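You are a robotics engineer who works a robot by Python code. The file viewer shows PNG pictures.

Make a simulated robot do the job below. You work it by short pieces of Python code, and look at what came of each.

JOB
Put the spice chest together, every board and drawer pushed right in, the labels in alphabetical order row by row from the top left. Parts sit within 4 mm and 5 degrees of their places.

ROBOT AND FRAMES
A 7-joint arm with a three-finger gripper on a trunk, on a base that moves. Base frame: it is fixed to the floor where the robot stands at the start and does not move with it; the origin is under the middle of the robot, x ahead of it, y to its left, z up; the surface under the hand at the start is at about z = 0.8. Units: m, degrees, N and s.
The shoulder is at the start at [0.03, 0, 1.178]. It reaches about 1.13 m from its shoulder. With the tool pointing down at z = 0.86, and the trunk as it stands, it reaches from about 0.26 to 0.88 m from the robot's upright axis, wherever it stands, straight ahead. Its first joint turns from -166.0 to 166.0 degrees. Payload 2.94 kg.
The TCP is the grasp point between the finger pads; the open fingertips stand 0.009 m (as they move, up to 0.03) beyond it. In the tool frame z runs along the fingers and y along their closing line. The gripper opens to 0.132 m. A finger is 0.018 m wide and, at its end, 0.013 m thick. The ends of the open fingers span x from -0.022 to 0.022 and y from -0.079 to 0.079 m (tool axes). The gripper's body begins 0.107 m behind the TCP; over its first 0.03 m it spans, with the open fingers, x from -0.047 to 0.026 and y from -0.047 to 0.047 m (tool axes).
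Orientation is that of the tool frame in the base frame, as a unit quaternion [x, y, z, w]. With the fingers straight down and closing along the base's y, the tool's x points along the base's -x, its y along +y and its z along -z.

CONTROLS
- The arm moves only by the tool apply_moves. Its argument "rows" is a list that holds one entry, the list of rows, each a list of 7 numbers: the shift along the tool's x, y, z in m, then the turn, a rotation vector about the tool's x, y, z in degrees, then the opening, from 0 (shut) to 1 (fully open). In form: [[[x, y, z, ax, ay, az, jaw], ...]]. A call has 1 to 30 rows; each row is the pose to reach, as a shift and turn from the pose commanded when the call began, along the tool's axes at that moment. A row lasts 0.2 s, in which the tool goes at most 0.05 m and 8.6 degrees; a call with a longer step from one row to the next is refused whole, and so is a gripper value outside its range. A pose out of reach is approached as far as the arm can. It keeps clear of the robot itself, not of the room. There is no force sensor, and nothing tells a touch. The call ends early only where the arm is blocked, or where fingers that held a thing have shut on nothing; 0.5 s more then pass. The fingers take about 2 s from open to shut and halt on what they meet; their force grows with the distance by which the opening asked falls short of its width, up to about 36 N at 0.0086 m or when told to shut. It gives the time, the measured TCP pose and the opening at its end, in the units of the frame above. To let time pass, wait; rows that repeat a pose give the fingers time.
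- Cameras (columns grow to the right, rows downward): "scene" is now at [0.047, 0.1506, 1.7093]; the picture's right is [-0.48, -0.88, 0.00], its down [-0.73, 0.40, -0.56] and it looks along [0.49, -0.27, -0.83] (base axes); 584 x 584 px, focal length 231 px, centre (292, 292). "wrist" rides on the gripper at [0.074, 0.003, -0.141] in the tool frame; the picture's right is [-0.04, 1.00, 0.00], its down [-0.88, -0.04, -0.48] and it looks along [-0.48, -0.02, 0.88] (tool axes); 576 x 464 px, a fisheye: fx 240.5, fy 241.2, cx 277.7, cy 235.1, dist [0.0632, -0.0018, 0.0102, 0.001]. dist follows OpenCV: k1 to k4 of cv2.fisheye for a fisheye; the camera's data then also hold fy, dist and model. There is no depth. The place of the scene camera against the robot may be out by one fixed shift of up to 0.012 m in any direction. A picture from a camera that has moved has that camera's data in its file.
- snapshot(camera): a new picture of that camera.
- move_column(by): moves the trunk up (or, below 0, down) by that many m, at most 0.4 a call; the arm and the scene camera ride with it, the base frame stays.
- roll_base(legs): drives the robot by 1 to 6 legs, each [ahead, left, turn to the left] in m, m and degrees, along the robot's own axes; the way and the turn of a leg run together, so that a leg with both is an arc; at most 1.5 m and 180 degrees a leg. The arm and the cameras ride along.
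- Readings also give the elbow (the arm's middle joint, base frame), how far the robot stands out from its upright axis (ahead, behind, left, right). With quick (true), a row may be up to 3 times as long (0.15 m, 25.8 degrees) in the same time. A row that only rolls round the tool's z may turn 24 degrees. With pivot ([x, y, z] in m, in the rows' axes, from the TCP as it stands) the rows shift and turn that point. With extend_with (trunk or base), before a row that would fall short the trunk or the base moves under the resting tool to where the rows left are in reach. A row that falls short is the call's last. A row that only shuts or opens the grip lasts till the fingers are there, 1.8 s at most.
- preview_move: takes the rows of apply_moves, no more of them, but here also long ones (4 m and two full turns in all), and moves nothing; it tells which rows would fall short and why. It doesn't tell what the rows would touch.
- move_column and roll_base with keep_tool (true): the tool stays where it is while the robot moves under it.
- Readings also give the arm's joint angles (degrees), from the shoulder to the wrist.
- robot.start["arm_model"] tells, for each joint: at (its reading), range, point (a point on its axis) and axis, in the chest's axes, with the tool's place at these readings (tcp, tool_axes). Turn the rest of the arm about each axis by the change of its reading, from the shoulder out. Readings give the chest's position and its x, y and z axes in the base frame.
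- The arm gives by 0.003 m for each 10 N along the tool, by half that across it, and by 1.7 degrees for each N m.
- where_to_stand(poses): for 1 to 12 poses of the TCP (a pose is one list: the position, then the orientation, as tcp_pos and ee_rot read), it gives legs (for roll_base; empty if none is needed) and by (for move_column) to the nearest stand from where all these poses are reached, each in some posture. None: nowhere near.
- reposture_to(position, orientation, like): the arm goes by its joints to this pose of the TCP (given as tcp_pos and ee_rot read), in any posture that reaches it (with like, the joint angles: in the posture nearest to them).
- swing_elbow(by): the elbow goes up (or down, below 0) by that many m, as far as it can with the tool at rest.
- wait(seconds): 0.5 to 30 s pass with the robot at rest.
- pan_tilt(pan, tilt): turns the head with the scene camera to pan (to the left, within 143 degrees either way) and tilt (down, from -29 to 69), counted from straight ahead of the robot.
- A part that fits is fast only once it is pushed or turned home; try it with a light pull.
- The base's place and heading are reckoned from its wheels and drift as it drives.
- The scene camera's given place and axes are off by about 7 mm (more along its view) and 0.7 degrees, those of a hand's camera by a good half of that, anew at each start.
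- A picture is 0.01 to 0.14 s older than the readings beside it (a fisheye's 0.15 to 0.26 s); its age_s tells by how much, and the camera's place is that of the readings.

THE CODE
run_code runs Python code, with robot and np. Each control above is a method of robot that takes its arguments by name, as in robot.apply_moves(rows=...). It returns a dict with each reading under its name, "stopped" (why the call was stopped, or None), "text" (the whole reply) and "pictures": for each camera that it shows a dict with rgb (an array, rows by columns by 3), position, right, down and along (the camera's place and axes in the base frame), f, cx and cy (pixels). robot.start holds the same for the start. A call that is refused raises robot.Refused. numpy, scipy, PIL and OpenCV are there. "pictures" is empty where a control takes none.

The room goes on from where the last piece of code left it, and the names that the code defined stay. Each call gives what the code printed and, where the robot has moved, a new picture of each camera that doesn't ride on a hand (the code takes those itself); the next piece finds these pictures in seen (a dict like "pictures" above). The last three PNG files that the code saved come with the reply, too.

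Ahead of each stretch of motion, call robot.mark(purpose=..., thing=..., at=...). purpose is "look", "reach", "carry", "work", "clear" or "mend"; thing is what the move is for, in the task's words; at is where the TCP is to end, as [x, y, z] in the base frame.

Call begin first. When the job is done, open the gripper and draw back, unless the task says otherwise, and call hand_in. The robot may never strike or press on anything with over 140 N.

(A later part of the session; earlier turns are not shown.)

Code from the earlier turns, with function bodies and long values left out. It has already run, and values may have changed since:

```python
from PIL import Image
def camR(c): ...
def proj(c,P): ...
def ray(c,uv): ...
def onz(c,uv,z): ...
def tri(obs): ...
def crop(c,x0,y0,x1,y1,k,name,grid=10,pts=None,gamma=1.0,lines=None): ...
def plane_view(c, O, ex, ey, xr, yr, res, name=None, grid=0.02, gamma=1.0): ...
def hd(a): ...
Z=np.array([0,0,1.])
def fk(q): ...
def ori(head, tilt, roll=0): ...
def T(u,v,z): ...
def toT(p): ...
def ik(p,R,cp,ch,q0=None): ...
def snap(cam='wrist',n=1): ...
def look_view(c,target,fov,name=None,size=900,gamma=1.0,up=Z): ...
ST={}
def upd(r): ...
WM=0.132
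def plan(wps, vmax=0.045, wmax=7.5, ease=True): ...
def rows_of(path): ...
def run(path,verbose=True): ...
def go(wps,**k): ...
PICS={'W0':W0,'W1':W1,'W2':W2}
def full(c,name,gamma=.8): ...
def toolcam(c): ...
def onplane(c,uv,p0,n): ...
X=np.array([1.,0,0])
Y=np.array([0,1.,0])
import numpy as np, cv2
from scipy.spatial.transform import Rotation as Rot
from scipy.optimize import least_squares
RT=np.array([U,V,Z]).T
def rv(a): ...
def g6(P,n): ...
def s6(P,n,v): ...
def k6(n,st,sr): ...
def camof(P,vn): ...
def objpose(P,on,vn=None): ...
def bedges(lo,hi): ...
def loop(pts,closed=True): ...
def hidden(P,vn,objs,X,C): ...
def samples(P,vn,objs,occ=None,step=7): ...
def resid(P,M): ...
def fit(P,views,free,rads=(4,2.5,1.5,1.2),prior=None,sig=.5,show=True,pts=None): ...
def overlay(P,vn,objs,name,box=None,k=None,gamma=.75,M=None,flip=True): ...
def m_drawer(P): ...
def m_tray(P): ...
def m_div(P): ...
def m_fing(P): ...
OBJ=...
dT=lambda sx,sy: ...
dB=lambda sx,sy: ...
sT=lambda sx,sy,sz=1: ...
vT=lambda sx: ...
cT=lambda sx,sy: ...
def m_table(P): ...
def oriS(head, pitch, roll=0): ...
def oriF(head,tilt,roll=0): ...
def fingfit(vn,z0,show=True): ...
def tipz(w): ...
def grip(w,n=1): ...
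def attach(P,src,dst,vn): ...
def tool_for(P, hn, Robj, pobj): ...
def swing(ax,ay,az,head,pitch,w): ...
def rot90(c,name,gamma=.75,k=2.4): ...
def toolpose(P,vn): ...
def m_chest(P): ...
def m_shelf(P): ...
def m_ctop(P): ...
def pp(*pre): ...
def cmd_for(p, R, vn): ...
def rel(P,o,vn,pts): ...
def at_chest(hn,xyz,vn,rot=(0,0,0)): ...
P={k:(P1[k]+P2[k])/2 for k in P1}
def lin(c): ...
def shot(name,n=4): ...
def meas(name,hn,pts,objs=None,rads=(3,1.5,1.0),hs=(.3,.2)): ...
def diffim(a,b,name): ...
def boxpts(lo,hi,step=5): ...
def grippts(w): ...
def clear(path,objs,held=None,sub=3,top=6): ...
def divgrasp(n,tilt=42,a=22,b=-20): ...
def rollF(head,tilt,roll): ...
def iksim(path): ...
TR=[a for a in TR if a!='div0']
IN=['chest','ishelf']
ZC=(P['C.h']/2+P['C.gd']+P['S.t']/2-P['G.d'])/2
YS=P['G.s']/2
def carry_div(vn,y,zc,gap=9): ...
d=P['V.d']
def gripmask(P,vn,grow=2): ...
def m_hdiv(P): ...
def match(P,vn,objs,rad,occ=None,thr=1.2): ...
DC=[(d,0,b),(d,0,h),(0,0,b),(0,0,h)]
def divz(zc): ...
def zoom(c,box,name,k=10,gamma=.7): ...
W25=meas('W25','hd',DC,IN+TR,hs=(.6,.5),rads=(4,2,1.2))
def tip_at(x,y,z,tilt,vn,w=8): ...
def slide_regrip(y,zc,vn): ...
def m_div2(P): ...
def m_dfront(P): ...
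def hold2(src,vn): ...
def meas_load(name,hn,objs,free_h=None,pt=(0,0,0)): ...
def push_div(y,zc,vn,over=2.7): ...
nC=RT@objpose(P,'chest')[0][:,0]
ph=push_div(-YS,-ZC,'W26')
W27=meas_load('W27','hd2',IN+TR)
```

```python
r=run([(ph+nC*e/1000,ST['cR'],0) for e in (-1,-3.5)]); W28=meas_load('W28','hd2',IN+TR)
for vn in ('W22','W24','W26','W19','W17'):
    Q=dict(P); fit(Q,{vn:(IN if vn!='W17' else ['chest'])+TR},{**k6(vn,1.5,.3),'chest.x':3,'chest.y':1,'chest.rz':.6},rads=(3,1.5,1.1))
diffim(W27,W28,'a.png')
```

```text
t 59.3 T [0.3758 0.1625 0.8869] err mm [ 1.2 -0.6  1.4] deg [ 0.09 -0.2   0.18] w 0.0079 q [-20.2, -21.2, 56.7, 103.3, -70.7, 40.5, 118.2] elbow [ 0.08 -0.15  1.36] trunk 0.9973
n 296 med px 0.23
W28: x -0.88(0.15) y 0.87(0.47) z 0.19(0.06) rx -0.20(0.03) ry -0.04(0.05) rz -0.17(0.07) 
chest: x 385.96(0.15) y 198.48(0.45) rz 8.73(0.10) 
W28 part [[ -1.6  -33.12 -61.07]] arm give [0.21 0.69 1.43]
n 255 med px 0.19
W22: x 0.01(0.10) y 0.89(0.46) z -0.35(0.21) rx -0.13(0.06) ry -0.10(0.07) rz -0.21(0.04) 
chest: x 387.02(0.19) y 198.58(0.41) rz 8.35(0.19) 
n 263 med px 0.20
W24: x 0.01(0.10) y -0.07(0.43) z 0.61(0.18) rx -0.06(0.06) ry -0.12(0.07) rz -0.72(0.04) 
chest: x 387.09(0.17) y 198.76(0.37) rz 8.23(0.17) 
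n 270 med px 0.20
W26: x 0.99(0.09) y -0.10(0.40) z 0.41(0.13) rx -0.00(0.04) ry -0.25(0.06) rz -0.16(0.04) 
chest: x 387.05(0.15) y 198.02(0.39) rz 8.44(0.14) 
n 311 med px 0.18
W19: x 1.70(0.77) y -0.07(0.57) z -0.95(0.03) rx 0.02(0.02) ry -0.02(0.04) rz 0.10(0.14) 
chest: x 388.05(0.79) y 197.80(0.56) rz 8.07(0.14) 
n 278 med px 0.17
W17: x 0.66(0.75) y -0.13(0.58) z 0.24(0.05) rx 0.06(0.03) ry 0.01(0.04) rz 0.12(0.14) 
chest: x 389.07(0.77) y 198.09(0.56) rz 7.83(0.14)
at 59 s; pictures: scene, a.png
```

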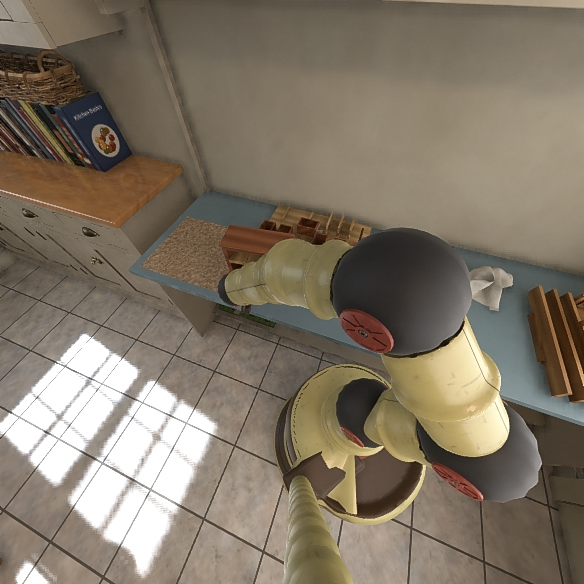

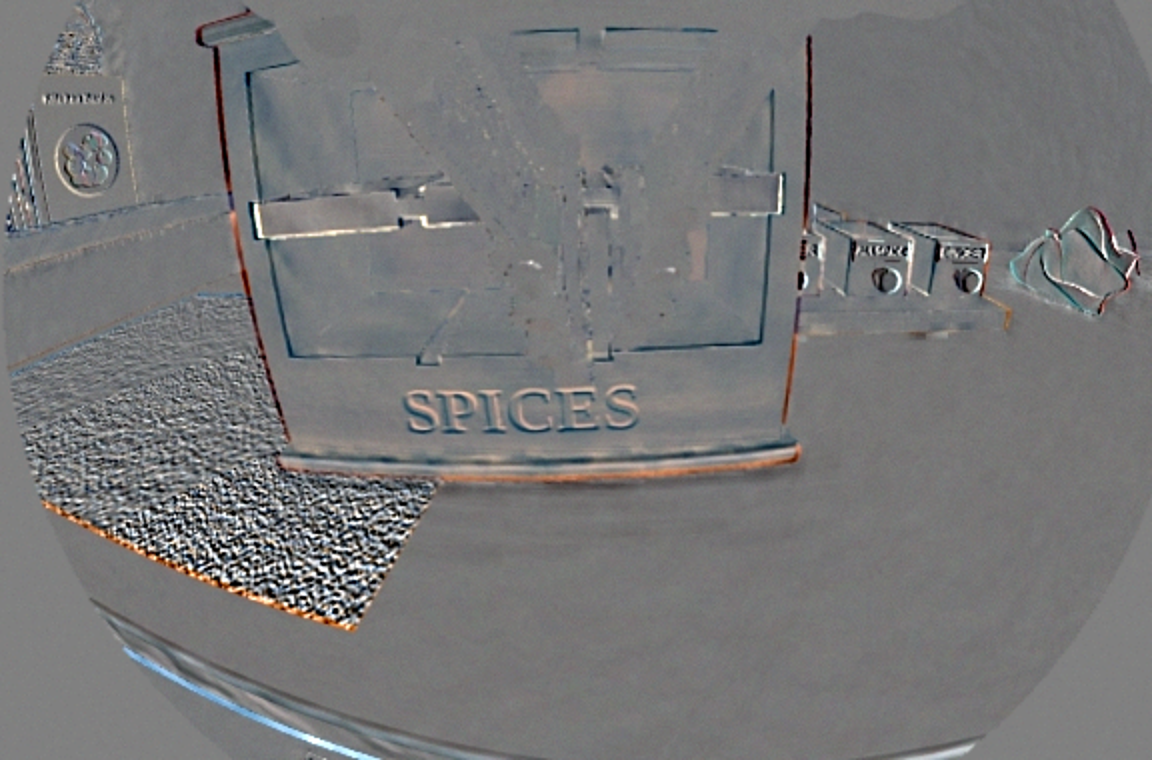

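```python
r=run([(ph+nC*e/1000,ST['cR'],0) for e in (0,3.5,5.5,5.5)]); W29=meas_load('W29','hd2',IN+TR)
diffim(W27,W29,'a.png')
A=np.hstack([c['rgb'][180:305,250:310][::-1,::-1] for c in (W27,W28,W29)]); Image.fromarray((255*(A/255.)**.7).astype(np.uint8)).resize((1440,1000),Image.BICUBIC).save('c.png')
```

```text
t 60.2 T [0.3803 0.1647 0.8866] err mm [-3.2  0.4  1.1] deg [-0.06  0.13  0.03] w 0.0079 q [-19.1, -20.5, 56.5, 102.8, -70.6, 39.7, 117.3] elbow [ 0.09 -0.15  1.37] trunk 0.997
n 296 med px 0.24
W29: x 0.12(0.18) y -0.48(0.51) z 0.41(0.06) rx -0.10(0.03) ry -0.01(0.05) rz -0.26(0.08) 
chest: x 389.28(0.18) y 198.55(0.49) rz 8.63(0.11) 
W29 part [[  1.2  -33.2  -60.94]] arm give [-2.55  0.34  1.66]
at 60 s; pictures: scene, a.png, c.png
```

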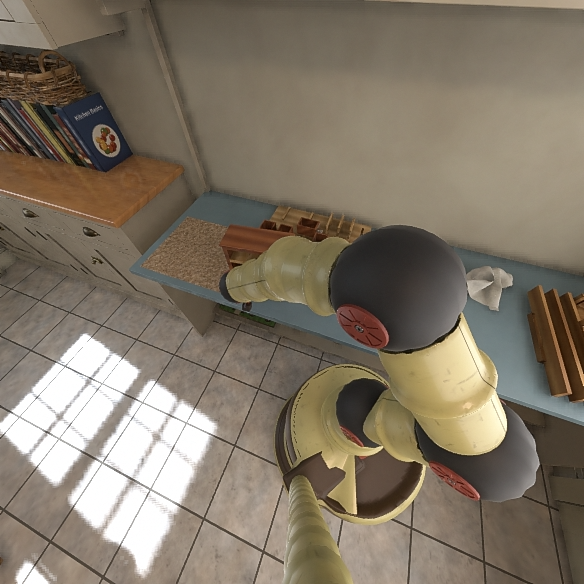

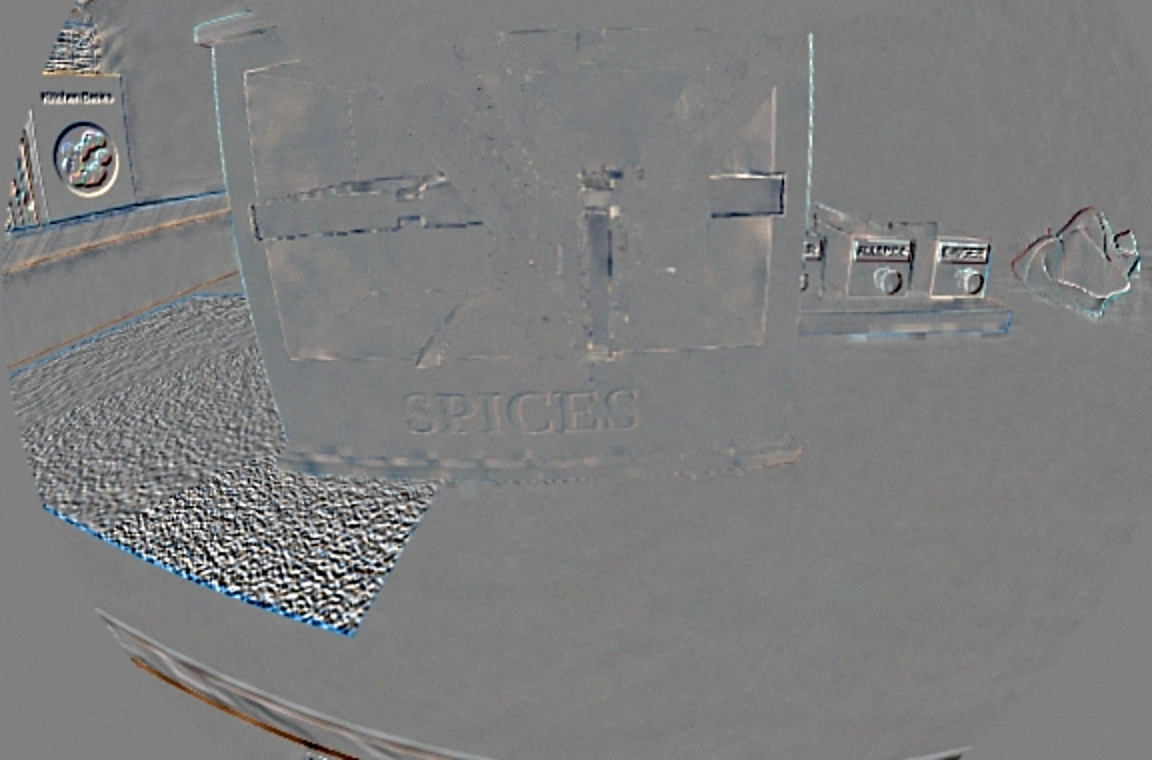

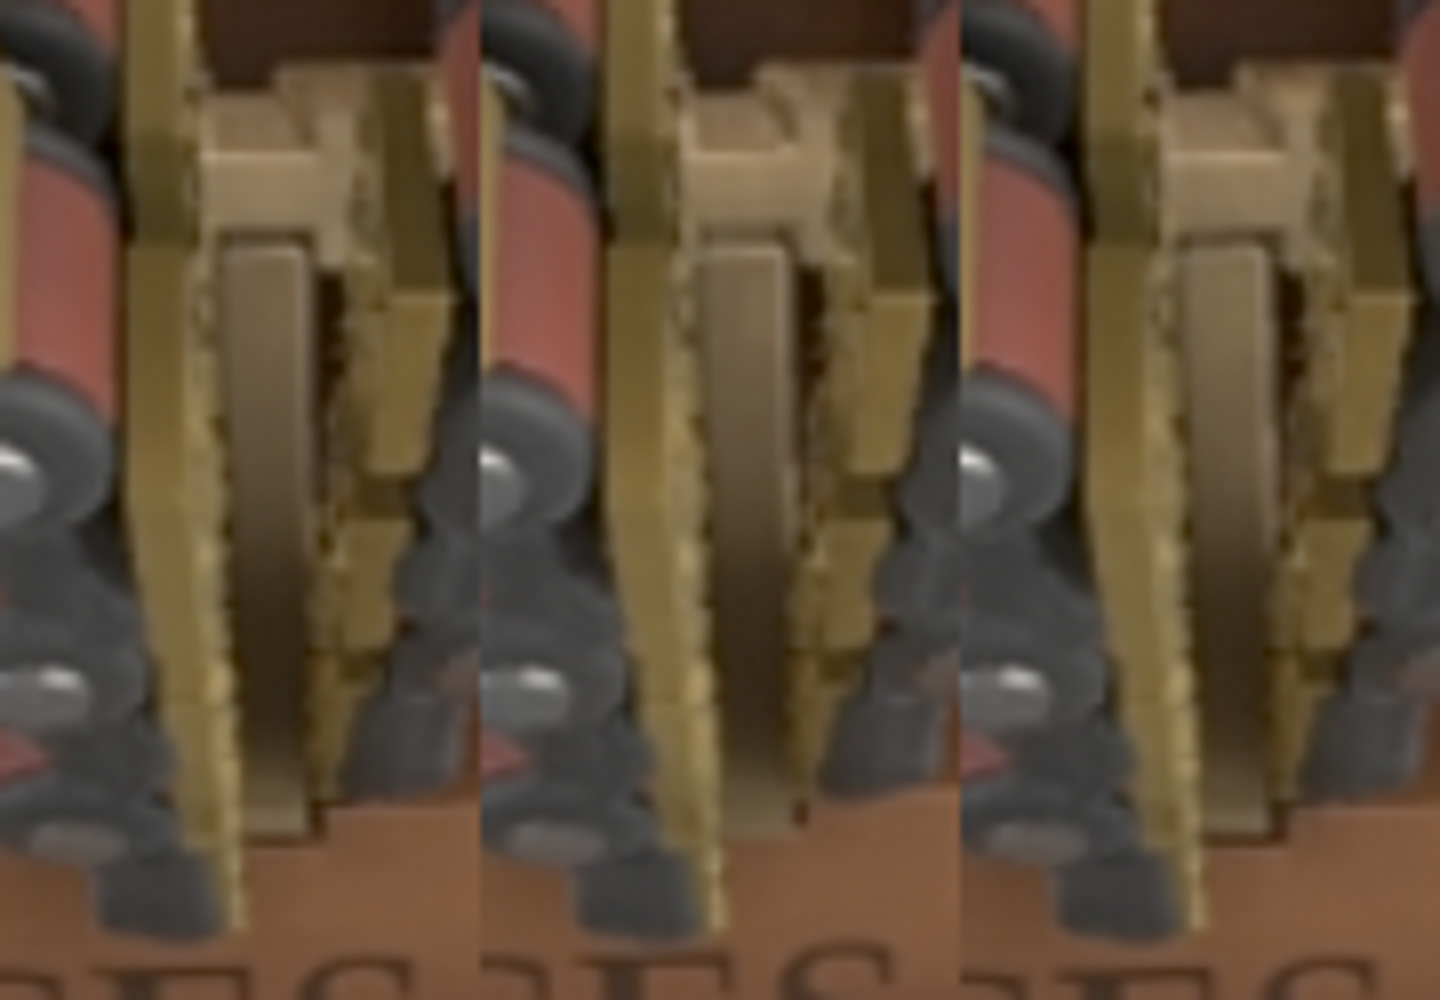

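```python
r=run([(ph+nC*e/1000,ST['cR'],0) for e in (2.5,0.2)]); W30=meas_load('W30','hd2',IN+TR)
diffim(W29,W30,'a.png')
```

```text
t 61.1 T [0.3772 0.1633 0.8875] err mm [-1.  -0.4  2. ] deg [-0.01 -0.08  0.04] w 0.0079 q [-19.7, -21.1, 56.7, 103.1, -70.8, 40.1, 117.8] elbow [ 0.08 -0.15  1.36] trunk 0.9969
n 298 med px 0.21
W30: x 0.41(0.16) y 0.43(0.49) z -0.17(0.06) rx -0.11(0.03) ry -0.07(0.05) rz -0.08(0.07) 
chest: x 388.27(0.15) y 198.67(0.47) rz 8.96(0.10) 
W30 part [[  0.23 -33.22 -61.01]] arm give [0.81 0.45 1.51]
at 61 s; pictures: scene, a.png
```

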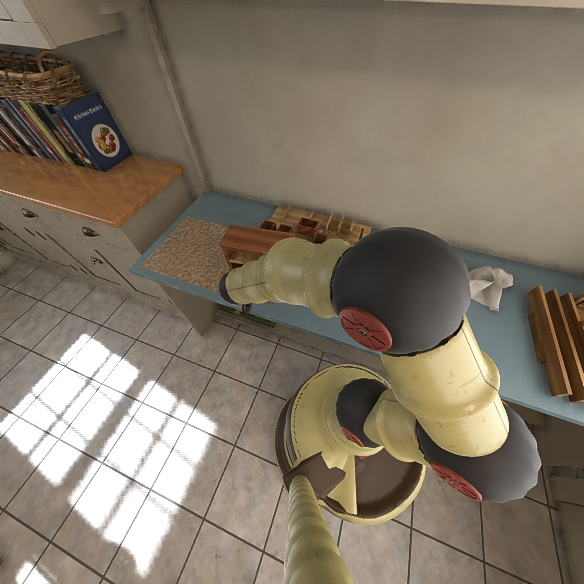

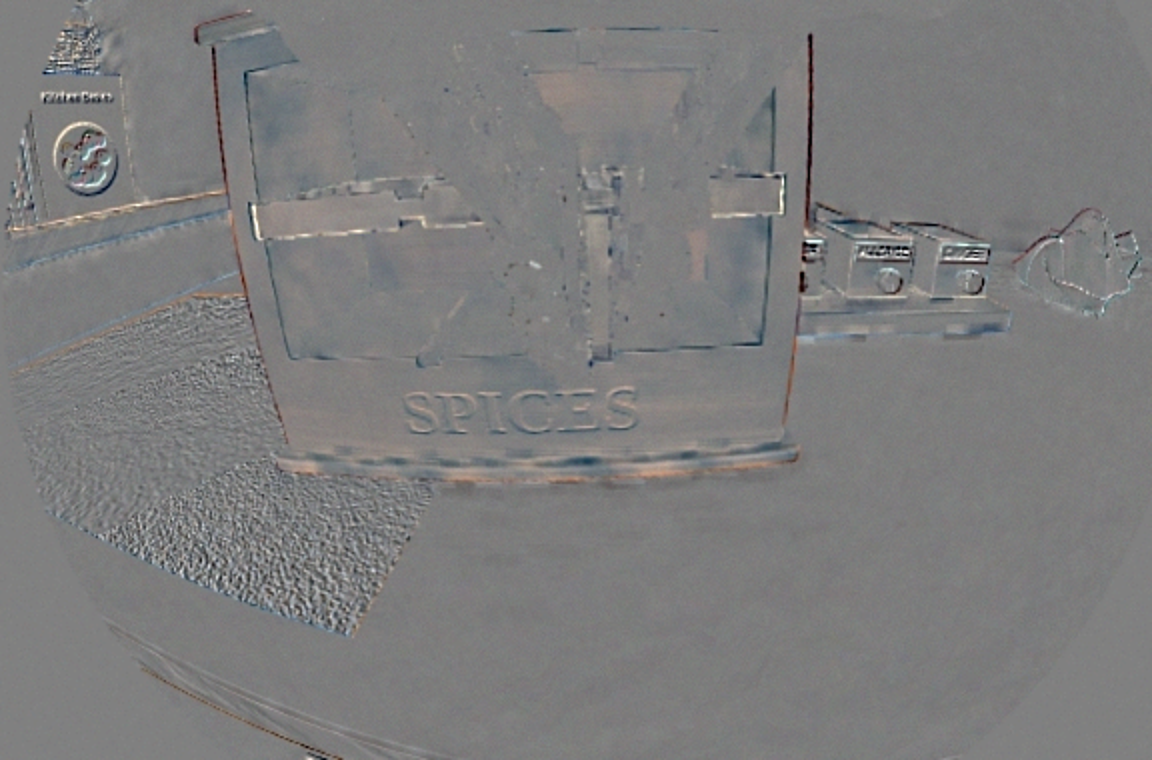

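```python
def track(a,b,Q=None):
    # camera motion from view a to b, against the room and against the chest (mm, chest axes)
    Q=Q or PICS[a].get('Q',P); cam=camof(Q,a); Rc,pc=objpose(Q,'chest')
    ga,gb=[cv2.cvtColor(PICS[v]['rgb'],cv2.COLOR_RGB2GRAY) for v in (a,b)]
    m=((cv2.dilate(gripmask(Q,a),np.ones((13,13),np.uint8))==0)*255).astype(np.uint8); m[150:,255:305]=0
    p=cv2.goodFeaturesToTrack(ga,900,.004,5,mask=m); q,st,_=cv2.calcOpticalFlowPyrLK(ga,gb,p,None,winSize=(11,11),maxLevel=2,criteria=(3,40,.001))
    p=p[st[:,0]>0,0];q=q[st[:,0]>0,0]; C=cam['position']
    Xf=onplane(cam,p,pc,Rc[:,0]); l=(Xf-pc)@Rc; d=ray(cam,p); fw=(d@Rc[:,0])>0
    inch=fw&(abs(l[:,1])<104)&(l[:,2]>-100)&(l[:,2]<66); out=~(fw&(abs(l[:,1])<125)&(l[:,2]>-128)&(l[:,2]<90))
    Xt=onplane(cam,p,[0,0,799.5],Z); ont=out&(d[:,2]<0)&(Xt[:,0]>285)&(Xt[:,0]<640)&(Xt[:,1]>200)&(Xt[:,1]<650)
    Xd=onplane(cam,p,[592,0,0],X); ond=out&(d[:,0]>0)&(Xd[:,1]<70)&(Xd[:,1]>-380)&(Xd[:,2]>810)&(Xd[:,2]<875)
    Xb=onplane(cam,p,[0,1000,0],Y); onb=out&(d[:,1]>0)&(Xb[:,2]>900)&(Xb[:,0]<870)
    Xw=np.where(ont[:,None],Xt,np.where(ond[:,None],Xd,Xb)); Rt,pt=toolpose(Q,a); tip=pt+Rt[:,2]*20; res=[]
    for XX,k in ((Xw,ont|ond|onb),(Xf,inch)):
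        f=lambda x:np.r_[(proj(cam,(XX[k]-tip-x[:3])@rv(x[3:])+tip)-q[k]).ravel(),x[3:]*.3]
        s=least_squares(f,np.zeros(6),loss='soft_l1',f_scale=.15); res.append(np.r_[s.x[:3]@Rc,s.x[3:]@Rc])
    print(a,b,'hand vs room',res[0].round(2),'hand vs chest',res[1].round(2),'chest moved',(res[0]-res[1]).round(2),(ont.sum(),ond.sum(),onb.sum(),inch.sum())); return res
for a,b in (('W27','W28'),('W28','W29'),('W29','W30'),('W27','W29'),('W19','W18'),('W17','W18'),('W22','W23'),('W23','W24'),('W24','W25')): track(a,b)
```

```text
W27 W28 hand vs room [-2.22 -0.05  0.14 -0.09 -0.03 -0.01] hand vs chest [-2.8   0.31  0.04 -0.06 -0.04 -0.15] chest moved [ 0.58 -0.36  0.11 -0.04  0.01  0.14] (np.int64(339), np.int64(68), np.int64(40), np.int64(67))
W28 W29 hand vs room [ 4.03  0.01  0.16 -0.01  0.28  0.02] hand vs chest [ 2.96  0.08  0.05 -0.02  0.26 -0.18] chest moved [ 1.07 -0.07  0.1   0.01  0.02  0.2 ] (np.int64(332), np.int64(73), np.int64(46), np.int64(64))
W29 W30 hand vs room [ 0.21 -0.07 -0.04  0.01 -0.22  0.04] hand vs chest [-1.14 -0.11 -0.06  0.05 -0.29 -0.04] chest moved [ 1.35  0.04  0.02 -0.04  0.07  0.08] (np.int64(336), np.int64(73), np.int64(39), np.int64(59))
W27 W29 hand vs room [ 1.82  0.03  0.23 -0.1   0.23 -0.01] hand vs chest [ 0.16  0.41  0.12 -0.09  0.24 -0.35] chest moved [ 1.66 -0.38  0.11 -0.01 -0.01  0.34] (np.int64(339), np.int64(68), np.int64(40), np.int64(67))
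W19 W18 hand vs room [-0.16  0.22  0.1  -0.07  0.07 -0.07] hand vs chest [-0.13 -0.09  0.11 -0.05 -0.07  0.04] chest moved [-0.02  0.31 -0.01 -0.02  0.14 -0.11] (np.int64(22), np.int64(19), np.int64(88), np.int64(74))
W17 W18 hand vs room [ 9.33 -0.14  0.17 -0.11  0.08 -0.05] hand vs chest [ 8.92 -0.18  0.27 -0.08 -0.06 -0.32] chest moved [ 0.41  0.04 -0.09 -0.03  0.14  0.28] (np.int64(23), np.int64(15), np.int64(96), np.int64(71))
W22 W23 hand vs room [ 6.08 -0.97 -0.27  0.    0.05 -0.04] hand vs chest [ 6.08 -0.61 -0.06 -0.16  0.08 -0.17] chest moved [-0.01 -0.36 -0.21  0.16 -0.03  0.13] (np.int64(278), np.int64(64), np.int64(33), np.int64(24))
W23 W24 hand vs room [ 1.8   1.15  0.11  0.02 -0.06  0.03] hand vs chest [ 2.07  1.26 -0.05  0.03 -0.06  0.03] chest moved [-0.27 -0.12  0.16 -0.01  0.    0.  ] (np.int64(287), np.int64(64), np.int64(37), np.int64(31))
W24 W25 hand vs room [10.73  0.82 -0.15 -0.15  0.13  0.36] hand vs chest [11.54 -0.05 -0.57  0.05 -0.    0.97] chest moved [-0.82  0.88  0.41 -0.2   0.14 -0.61] (np.int64(300), np.int64(60), np.int64(33), np.int64(31))
at 61 s; pictures: none, as the robot has not moved
```

```python
robot.mark(purpose='work',thing='divider board',at=list(ST['cp']))
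p=ST['cp'].copy(); R=ST['cR']   # contact is 1.1 mm ahead of this command
r=run([(p+nC*e/1000,R,0) for e in (-8,-18,-22,-14,-5,1,4.0)]); W31=meas_load('W31','hd2',IN+TR); track('W30','W31')
```

```text
t 62.9 T [0.3801 0.164  0.8862] err mm [-2.2 -0.2  0.7] deg [0.03 0.04 0.18] w 0.0079 q [-19.2, -20.7, 57.1, 102.7, -71.4, 39.6, 118.1] elbow [ 0.09 -0.15  1.36] trunk 1.0022
n 299 med px 0.25
W31: x -0.18(0.17) y 0.29(0.49) z 1.39(0.06) rx -0.13(0.03) ry 0.05(0.05) rz -0.09(0.07) 
chest: x 388.27(0.16) y 198.51(0.47) rz 8.88(0.10) 
W31 part [[  1.35 -33.37 -60.76]] arm give [-2.02  0.19  1.81]
W30 W31 hand vs room [1.12 0.   0.06 0.04 0.16 0.01] hand vs chest [1.4  0.02 0.09 0.02 0.34 0.13] chest moved [-0.28 -0.02 -0.03  0.01 -0.18 -0.12] (np.int64(347), np.int64(73), np.int64(45), np.int64(60))
at 63 s; pictures: scene
```

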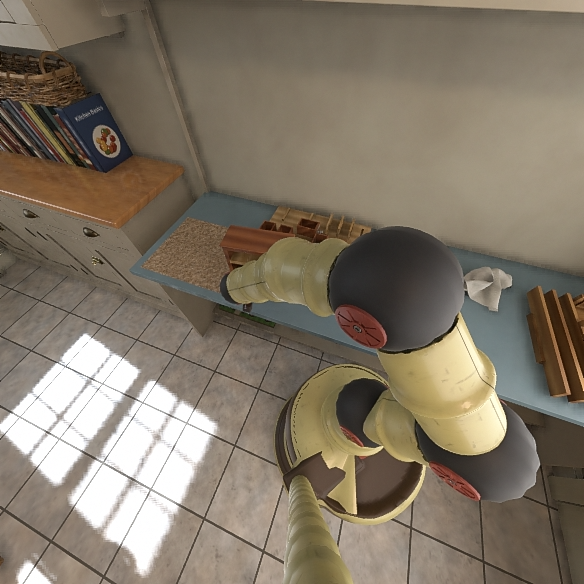

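```python
r=run([(p+nC*e/1000,R,0) for e in (1.5,-0.2)]); W32=meas_load('W32','hd2',IN+TR); track('W31','W32');
```

```text
t 63.7 T [0.3791 0.1639 0.888 ] err mm [1.1 0.3 2.5] deg [ 0.03 -0.22  0.03] w 0.0079 q [-19.7, -21.0, 57.3, 102.9, -71.6, 39.9, 118.6] elbow [ 0.09 -0.15  1.37] trunk 1.0006
n 293 med px 0.23
W32: x -0.62(0.16) y 0.78(0.49) z 0.85(0.06) rx -0.17(0.03) ry -0.06(0.05) rz -0.06(0.07) 
chest: x 388.18(0.15) y 198.66(0.47) rz 8.88(0.11) 
W32 part [[  0.13 -33.36 -61.02]] arm give [0.72 0.3  1.47]
W31 W32 hand vs room [-1.34 -0.03 -0.21 -0.04 -0.26  0.02] hand vs chest [-1.35 -0.17 -0.13 -0.01 -0.22  0.22] chest moved [ 0.02  0.14 -0.08 -0.03 -0.05 -0.2 ] (np.int64(344), np.int64(72), np.int64(42), np.int64(70))
at 64 s; pictures: scene
```

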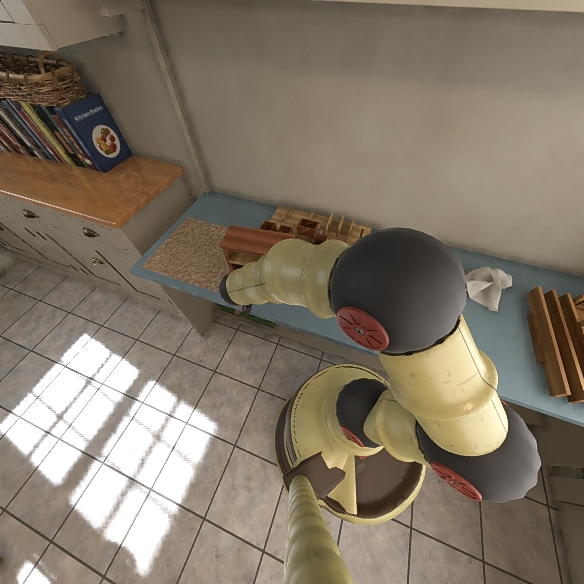

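```python
for k in ('chest.x','chest.y','chest.rz'): P[k]=W32['Q'][k]
s6(P,'W32',g6(W32['Q'],'W32')); nC=RT@objpose(P,'chest')[0][:,0]
r=run([(p+nC*.003,R,0),(p+nC*.0025,R,0),(p+nC*.0025,R,.018/WM)])
s6(P,'dLR',(1.4,-YS,-61.3,0,0,0)); IN=IN+['dLR']
robot.mark(purpose='clear',thing='divider board',at=list(p-nC*.04))
path=plan([(p-nC*.04+Z*.004,None,None),(T(.335,.03,.905),oriF(7,40),None)]); clear(path,['chest','ishelf']+TR)
r=run(path); W33=shot('W33')
fit(P,{'W33':IN+TR},{**k6('W33',1,.25),'chest.x':1,'chest.y':1,'chest.rz':.3,'dLR.x':2,'dLR.y':.3,'dLR.z':.5,'ishelf.x':2},rads=(4,2,1.2))
overlay(P,'W33',IN,'a.png'); look_view(camof(P,'W33'),objpose(P,'dLR')[1]+Z*30,32,'b.png',1200,.7)
```

```text
t 64.9 T [0.3802 0.1642 0.887 ] err mm [-0.5  0.2  1.5] deg [-0.08  0.02  0.14] w 0.0176 q [-19.3, -20.7, 57.2, 102.7, -71.4, 39.8, 118.1] elbow [ 0.09 -0.15  1.37] trunk 1.0006
clear: near-chest 5.4@0, thumb-chest 5.6@0, far-ishelf 9.1@0, far-chest 10.0@0, thumb-ishelf 22.5@0, near-ishelf 35.0@0
t 66.3 T [0.334  0.0293 0.9077] err mm [-1.  -0.7  2.7] deg [ 0.06 -0.22  0.  ] w 0.0176 q [-16.1, -38.7, 50.7, 124.7, -63.3, 38.2, 108.8] elbow [ 0.03 -0.28  1.39] trunk 1.0006
n 301 med px 0.25
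W33: x 0.43(0.11) y 0.60(0.35) z 1.76(0.20) rx 0.20(0.04) ry -0.33(0.05) rz 0.09(0.04) 
chest: x 389.66(0.26) y 197.89(0.36) rz 8.81(0.10) 
dLR: x 1.07(0.59) y -33.26(0.27) z -61.10(0.35) 
ishelf: x 0.29(0.34)
at 66 s; pictures: scene, a.png, b.png
```

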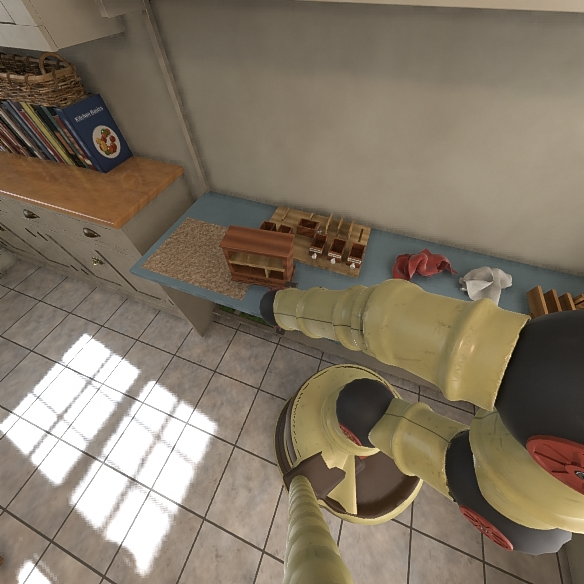

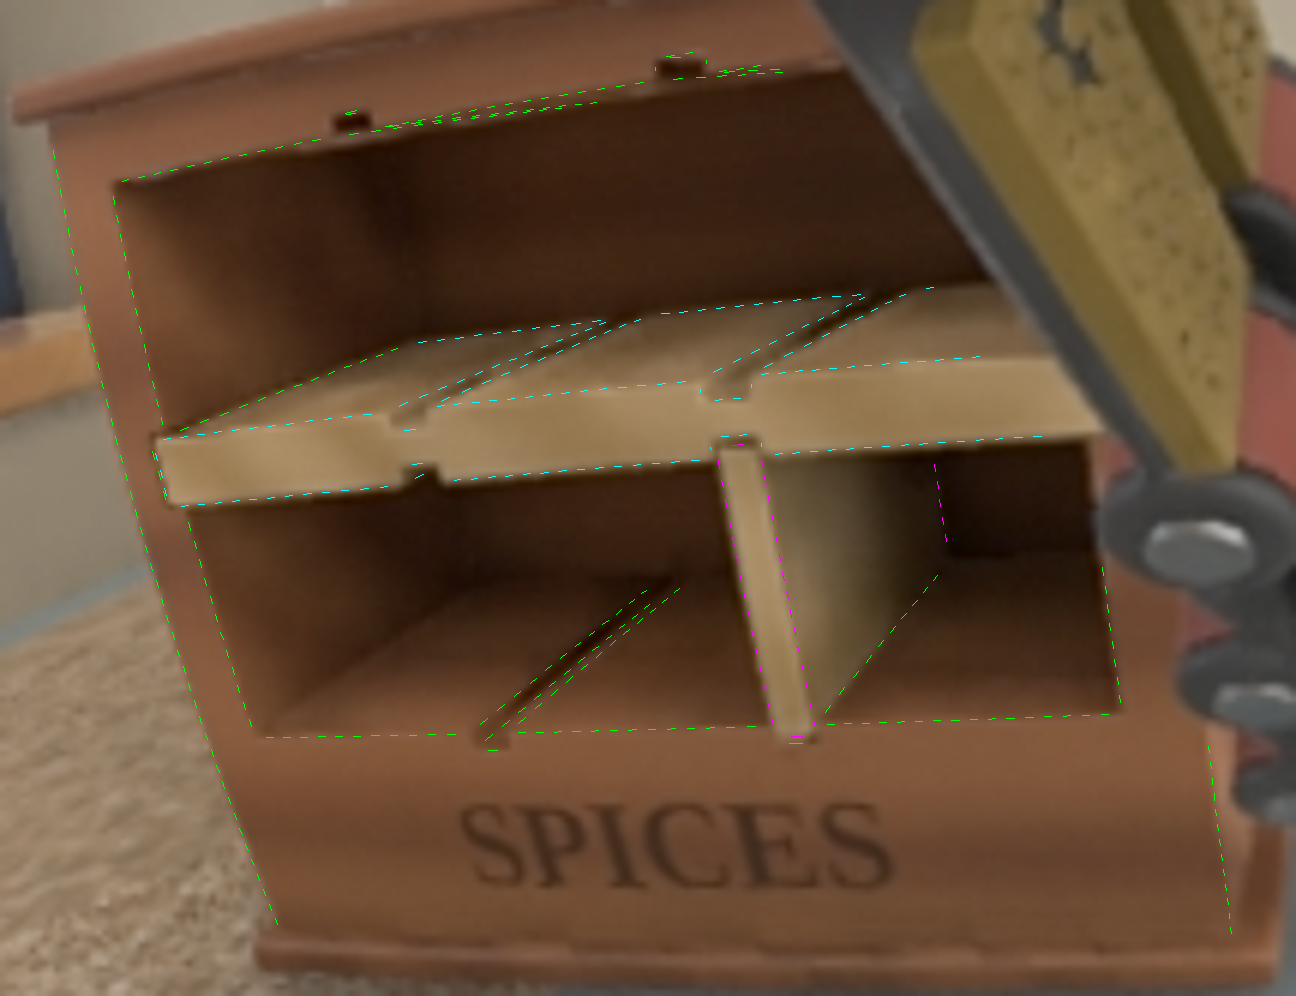

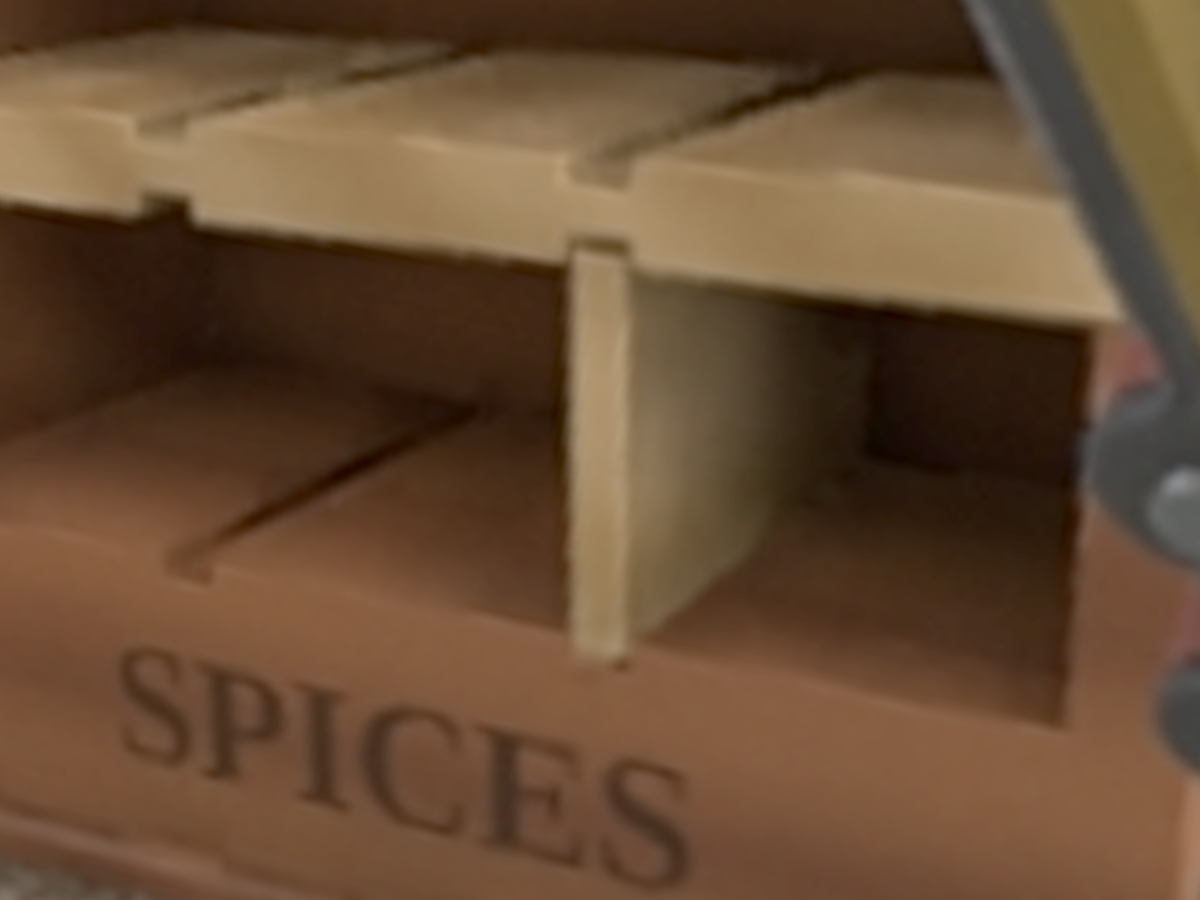

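```python
P['ishelf.x']=1.0
def reach_div(n,name,via=[]):
    pg,Rg=cmd_for(*divgrasp(n,38,22,-21),'W20'); v=toT(pg)[1]
    robot.mark(purpose='reach',thing='divider board',at=list(pg))
    path=plan(via+[(T(.52,min(v,-.02),.955),oriF(2,38),None),(pg-Rg[:,2]*.042,Rg,.018)]); clear(path,['chest','ishelf']+TR)
    r=run(path); c=shot(name); fit(P,{name:TR},k6(name,1.5,.3),rads=(4,2,1.2))
    R,p=objpose(P,n); Rt,pt=toolpose(P,name); print('divider top corners in tool',(np.array([(0,0,56),(88,0,56)])@R.T+p-pt)@Rt); return c
W34=reach_div('div1','W34'); overlay(P,'W34',TR,'b.png',box=(40,60,520,300))
```

```text
clear: thumb-div1 9.9@10, near-div1 10.5@10, far-div1 13.1@10, near-allspice 14.1@9, thumb-ginger 24.5@9, near-div2 24.7@10
t 69.6 T [ 0.7211 -0.0648  0.894 ] err mm [-0.7 -1.1  1. ] deg [-0.09  0.05  0.29] w 0.0176 q [31.7, 5.8, 34.8, 93.7, -49.6, 13.6, 62.6] elbow [ 0.25 -0.17  1.37] trunk 1.0001
n 555 med px 0.19
W34: x 1.23(0.05) y -0.61(0.04) z 0.68(0.05) rx -0.07(0.02) ry -0.04(0.03) rz 0.01(0.02) 
divider top corners in tool [[  5.7511   0.4502  37.0338]
 [-63.647    0.0813  91.1426]]
at 70 s; pictures: scene, b.png
```

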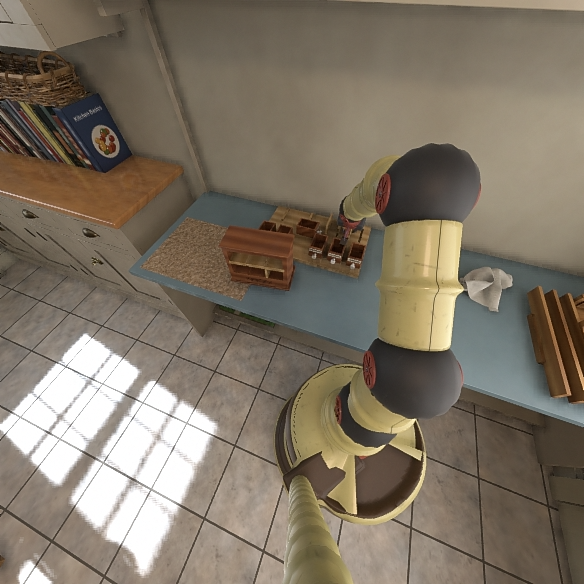

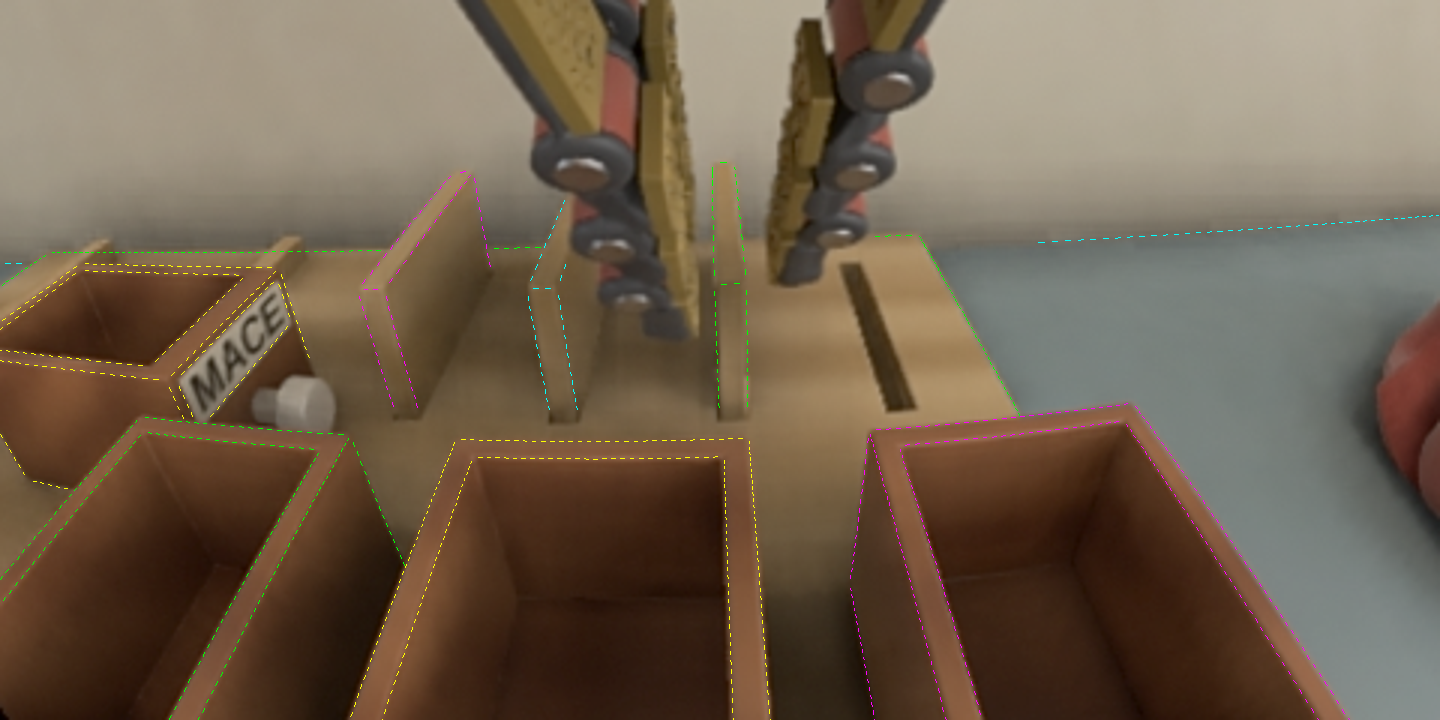

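```python
def take_div(n,vn,name):
    global TR
    pg,Rg=cmd_for(*divgrasp(n,38,22,-21),vn)
    path=plan([(pg,Rg,.016)],vmax=.02); clear(path,TR)
    r=run(path+[(pg,Rg,0)]); c=shot(name); fit(P,{name:TR},k6(name,1.5,.3),rads=(4,2,1.2))
    attach(P,n,'hd',name); OBJ['hd'].update(m=m_hdiv,nomask=True,boost=4)
    # the pads set side position, roll and yaw
    B=OBJ['hd']['B']; x=B[:,0].copy(); x[1]=0; x/=np.linalg.norm(x); y=np.array([0,1.,0]); Bn=np.array([x,y,np.cross(x,y)]).T
    print('grip misalignment',np.degrees(Rot.from_matrix(B.T@Bn).as_rotvec()).round(2),g6(P,'hd').round(2)); OBJ['hd']['B']=Bn; P['hd.y']=0.
    TR=[a for a in TR if a!=n]; return r
def meas(name,hn,pts,objs=None,rads=(4,2,1.5,1.0),hs=(.3,.2),ch=(1.,.3)):
    c=shot(name); objs=objs or IN+TR
    fit(P,{name:[hn]+objs},{**k6(name,1.,.25),**k6(hn,*hs),'chest.x':ch[0],'chest.y':ch[0],'chest.rz':ch[1]},rads=rads); print(*[a.round(2) for a in rel(P,hn,name,pts)]); return c
r=take_div('div1','W34','W35')
if .006<r['width']<.0095:
    path=carry_div(None,YS,-ZC,gap=5); clear(path[2:],IN+TR,'hd')
    r=run(path); W36=meas('W36','hd',DC); overlay(P,'W36',IN+TR+['hd'],'a.png',box=(90,150,440,360)); zoom(W36,(250,230,310,295),'b.png',12)
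```

```text
clear: thumb-div1 2.8@3, far-div1 4.8@3, near-div1 4.9@3, near-tray 8.0@3, thumb-tray 15.9@3, near-div2 18.5@2
t 71.7 T [ 0.7465 -0.0642  0.8611] err mm [ 0.4 -1.2  1.1] deg [ 0.05  0.33 -0.05] w 0.0078 q [32.3, 9.0, 38.8, 87.7, -53.3, 12.7, 66.4] elbow [ 0.28 -0.16  1.34] trunk 1.0001
n 554 med px 0.28
W35: x -0.75(0.07) y -0.43(0.04) z -0.25(0.05) rx -0.07(0.02) ry 0.03(0.03) rz -0.09(0.02) 
grip misalignment [ 0.04  0.   -0.26] [ -4.16  -0.17 -54.84   0.     0.     0.  ]
clear: held-tray 4.4@0, held-chest 5.0@18, held-ishelf 6.0@18, held-table 22.1@0, near-div2 23.0@0, near-tray 23.6@0
t 77.0 T [0.296  0.2153 0.9107] err mm [-0.9 -2.   0. ] deg [-0.07 -0.02 -0.16] w 0.0078 q [-29.8, -17.9, 52.8, 97.6, -52.4, 46.8, 107.7] elbow [ 0.07 -0.14  1.37] trunk 1.0007
n 242 med px 0.19
W36: x 0.56(0.11) y 0.70(0.46) z 0.28(0.14) rx -0.18(0.05) ry -0.17(0.06) rz -0.27(0.04) 
hd: x -4.09(0.28) y -0.05(0.11) z -54.80(0.21) rx -0.03(0.18) ry -0.04(0.16) rz -0.00(0.16) 
chest: x 389.38(0.18) y 198.20(0.42) rz 9.08(0.14) 
[[ -4.03  32.19 -57.7 ]
 [ -4.2   32.45  -3.08]
 [-91.81  33.14 -57.98]
 [-91.99  33.4   -3.37]] [-0.27 -0.19 -0.62]
at 77 s; pictures: scene, a.png, b.png
```

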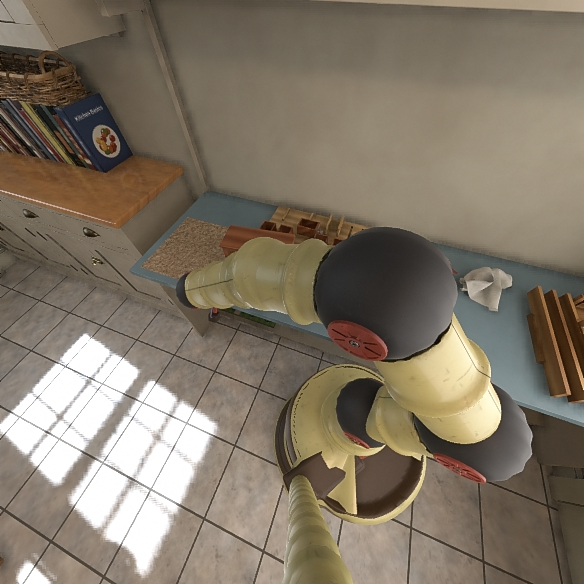

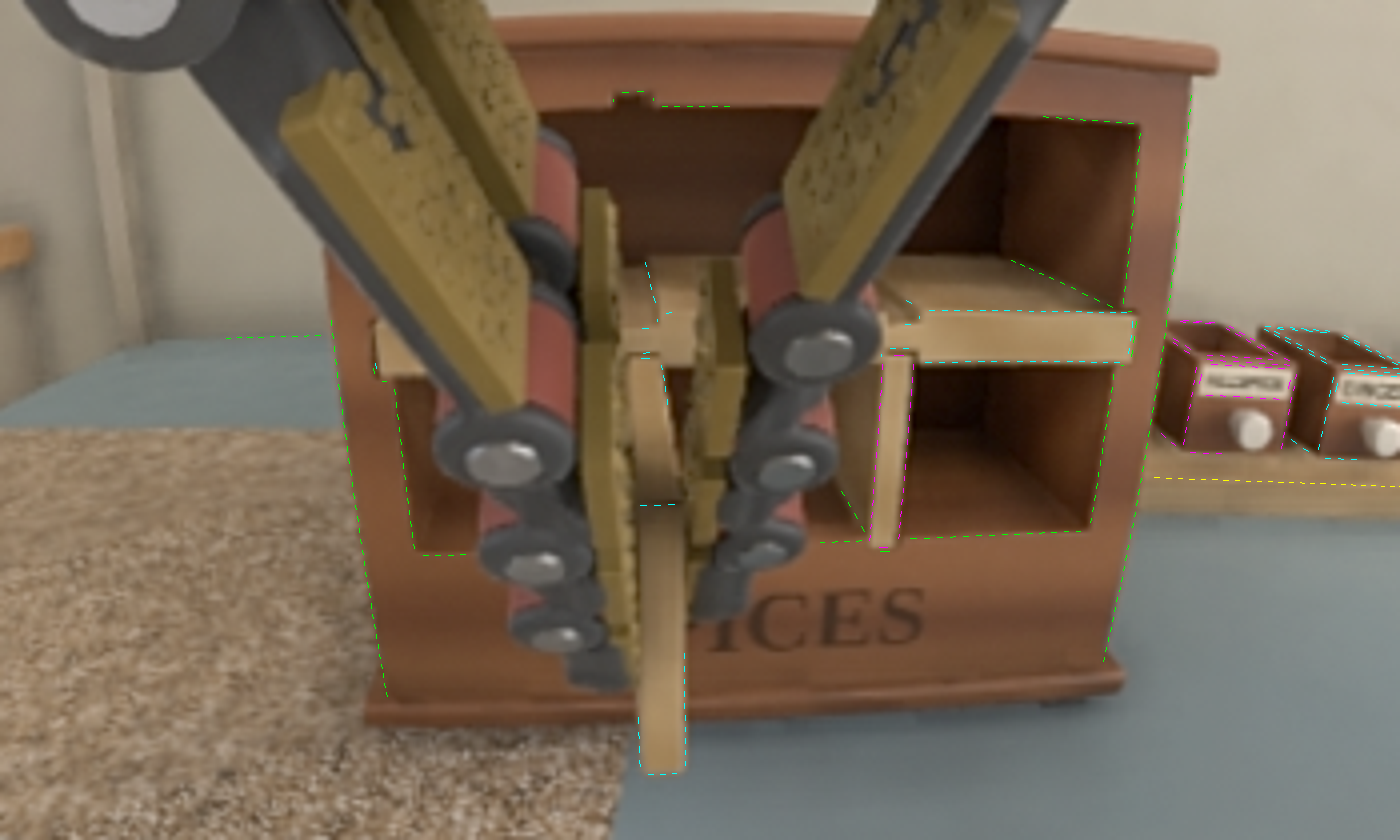

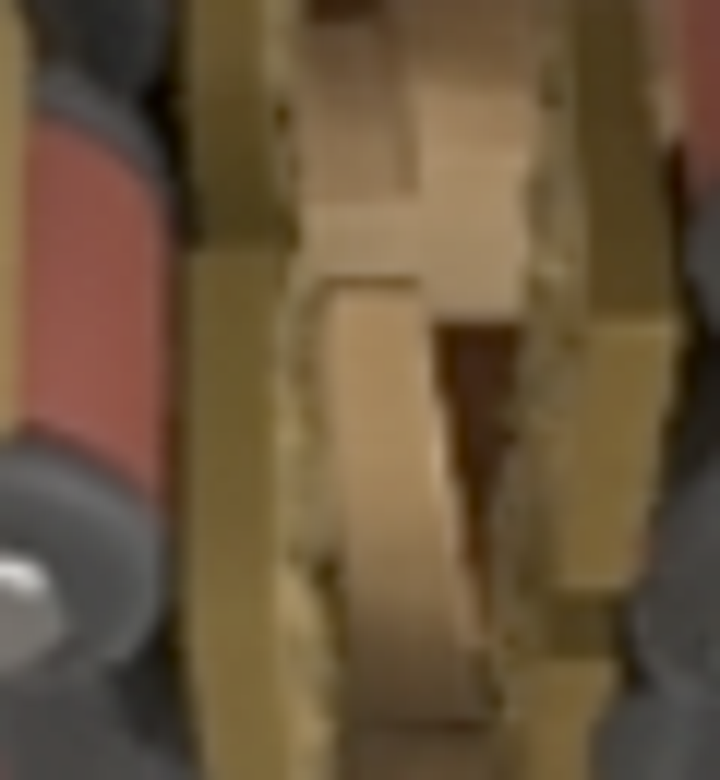

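```python
r=run([at_chest('hd',(-d-1.2,YS+.2,divz(-ZC)-.2),'W36')+(0,)])
W37=meas('W37','hd',DC,hs=(.1,.05),ch=(.4,.1)); zoom(W37,(250,230,310,295),'a.png',12)
```

```text
t 77.6 T [0.3001 0.2166 0.9093] err mm [ 0.3 -1.5 -0.1] deg [-0.11 -0.04 -0.09] w 0.0078 q [-29.2, -18.1, 53.1, 97.9, -52.9, 45.6, 107.3] elbow [ 0.07 -0.14  1.37] trunk 1.0007
n 241 med px 0.19
W37: x 0.24(0.11) y -0.53(0.34) z 0.21(0.14) rx -0.55(0.05) ry -0.31(0.06) rz -0.44(0.04) 
hd: x -4.08(0.10) y -0.05(0.07) z -54.78(0.10) rx -0.04(0.05) ry -0.05(0.05) rz -0.00(0.05) 
chest: x 389.42(0.15) y 198.42(0.30) rz 9.10(0.08) 
[[ -1.53  31.72 -59.7 ]
 [ -1.61  32.07  -5.08]
 [-89.33  31.94 -59.83]
 [-89.41  32.29  -5.21]] [-0.37 -0.08 -0.14]
at 78 s; pictures: scene, a.png
```

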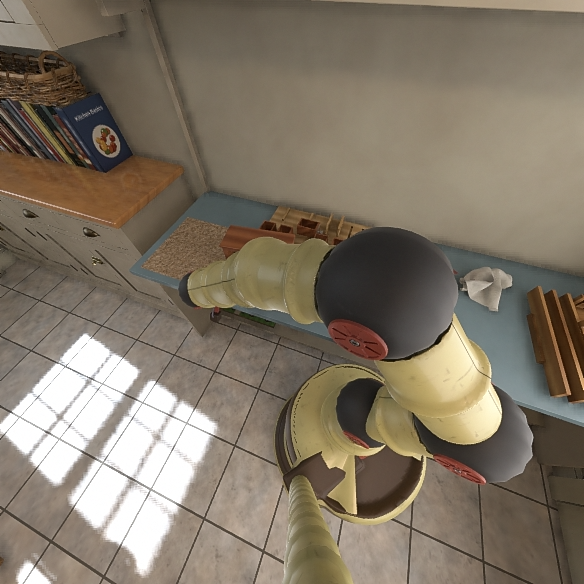

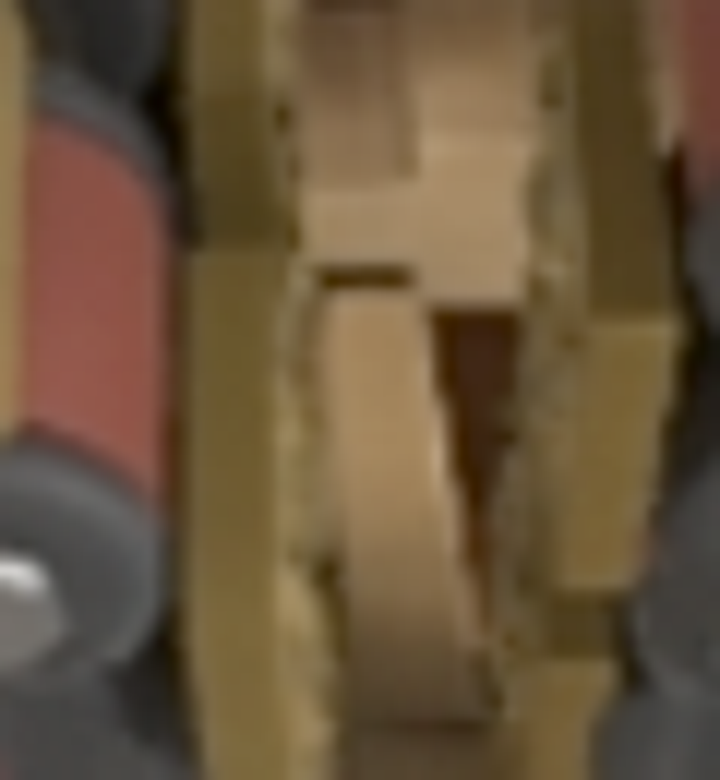

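```python
r=run([at_chest('hd',(-d-1.0,YS,divz(-ZC)),'W37')+(0,)])
W38=meas('W38','hd',DC,hs=(.1,.05),ch=(.4,.1)); zoom(W38,(250,230,310,295),'a.png',12)
```

```text
t 78.3 T [0.2997 0.2188 0.9111] err mm [-0.6 -0.4  1. ] deg [-0.39 -0.17 -0.09] w 0.0078 q [-29.2, -18.0, 52.9, 97.7, -52.7, 45.7, 107.1] elbow [ 0.07 -0.14  1.37] trunk 1.0007
n 252 med px 0.17
W38: x 0.86(0.11) y -0.64(0.34) z -0.34(0.13) rx -0.26(0.04) ry -0.24(0.06) rz -0.30(0.04) 
hd: x -4.07(0.10) y -0.04(0.07) z -54.78(0.09) rx -0.04(0.05) ry -0.05(0.05) rz -0.00(0.05) 
chest: x 389.45(0.15) y 198.66(0.30) rz 9.12(0.08) 
[[ -0.5   33.68 -58.91]
 [ -0.5   33.58  -4.29]
 [-88.29  33.52 -58.92]
 [-88.29  33.43  -4.3 ]] [ 0.1  -0.01  0.1 ]
at 78 s; pictures: scene, a.png
```

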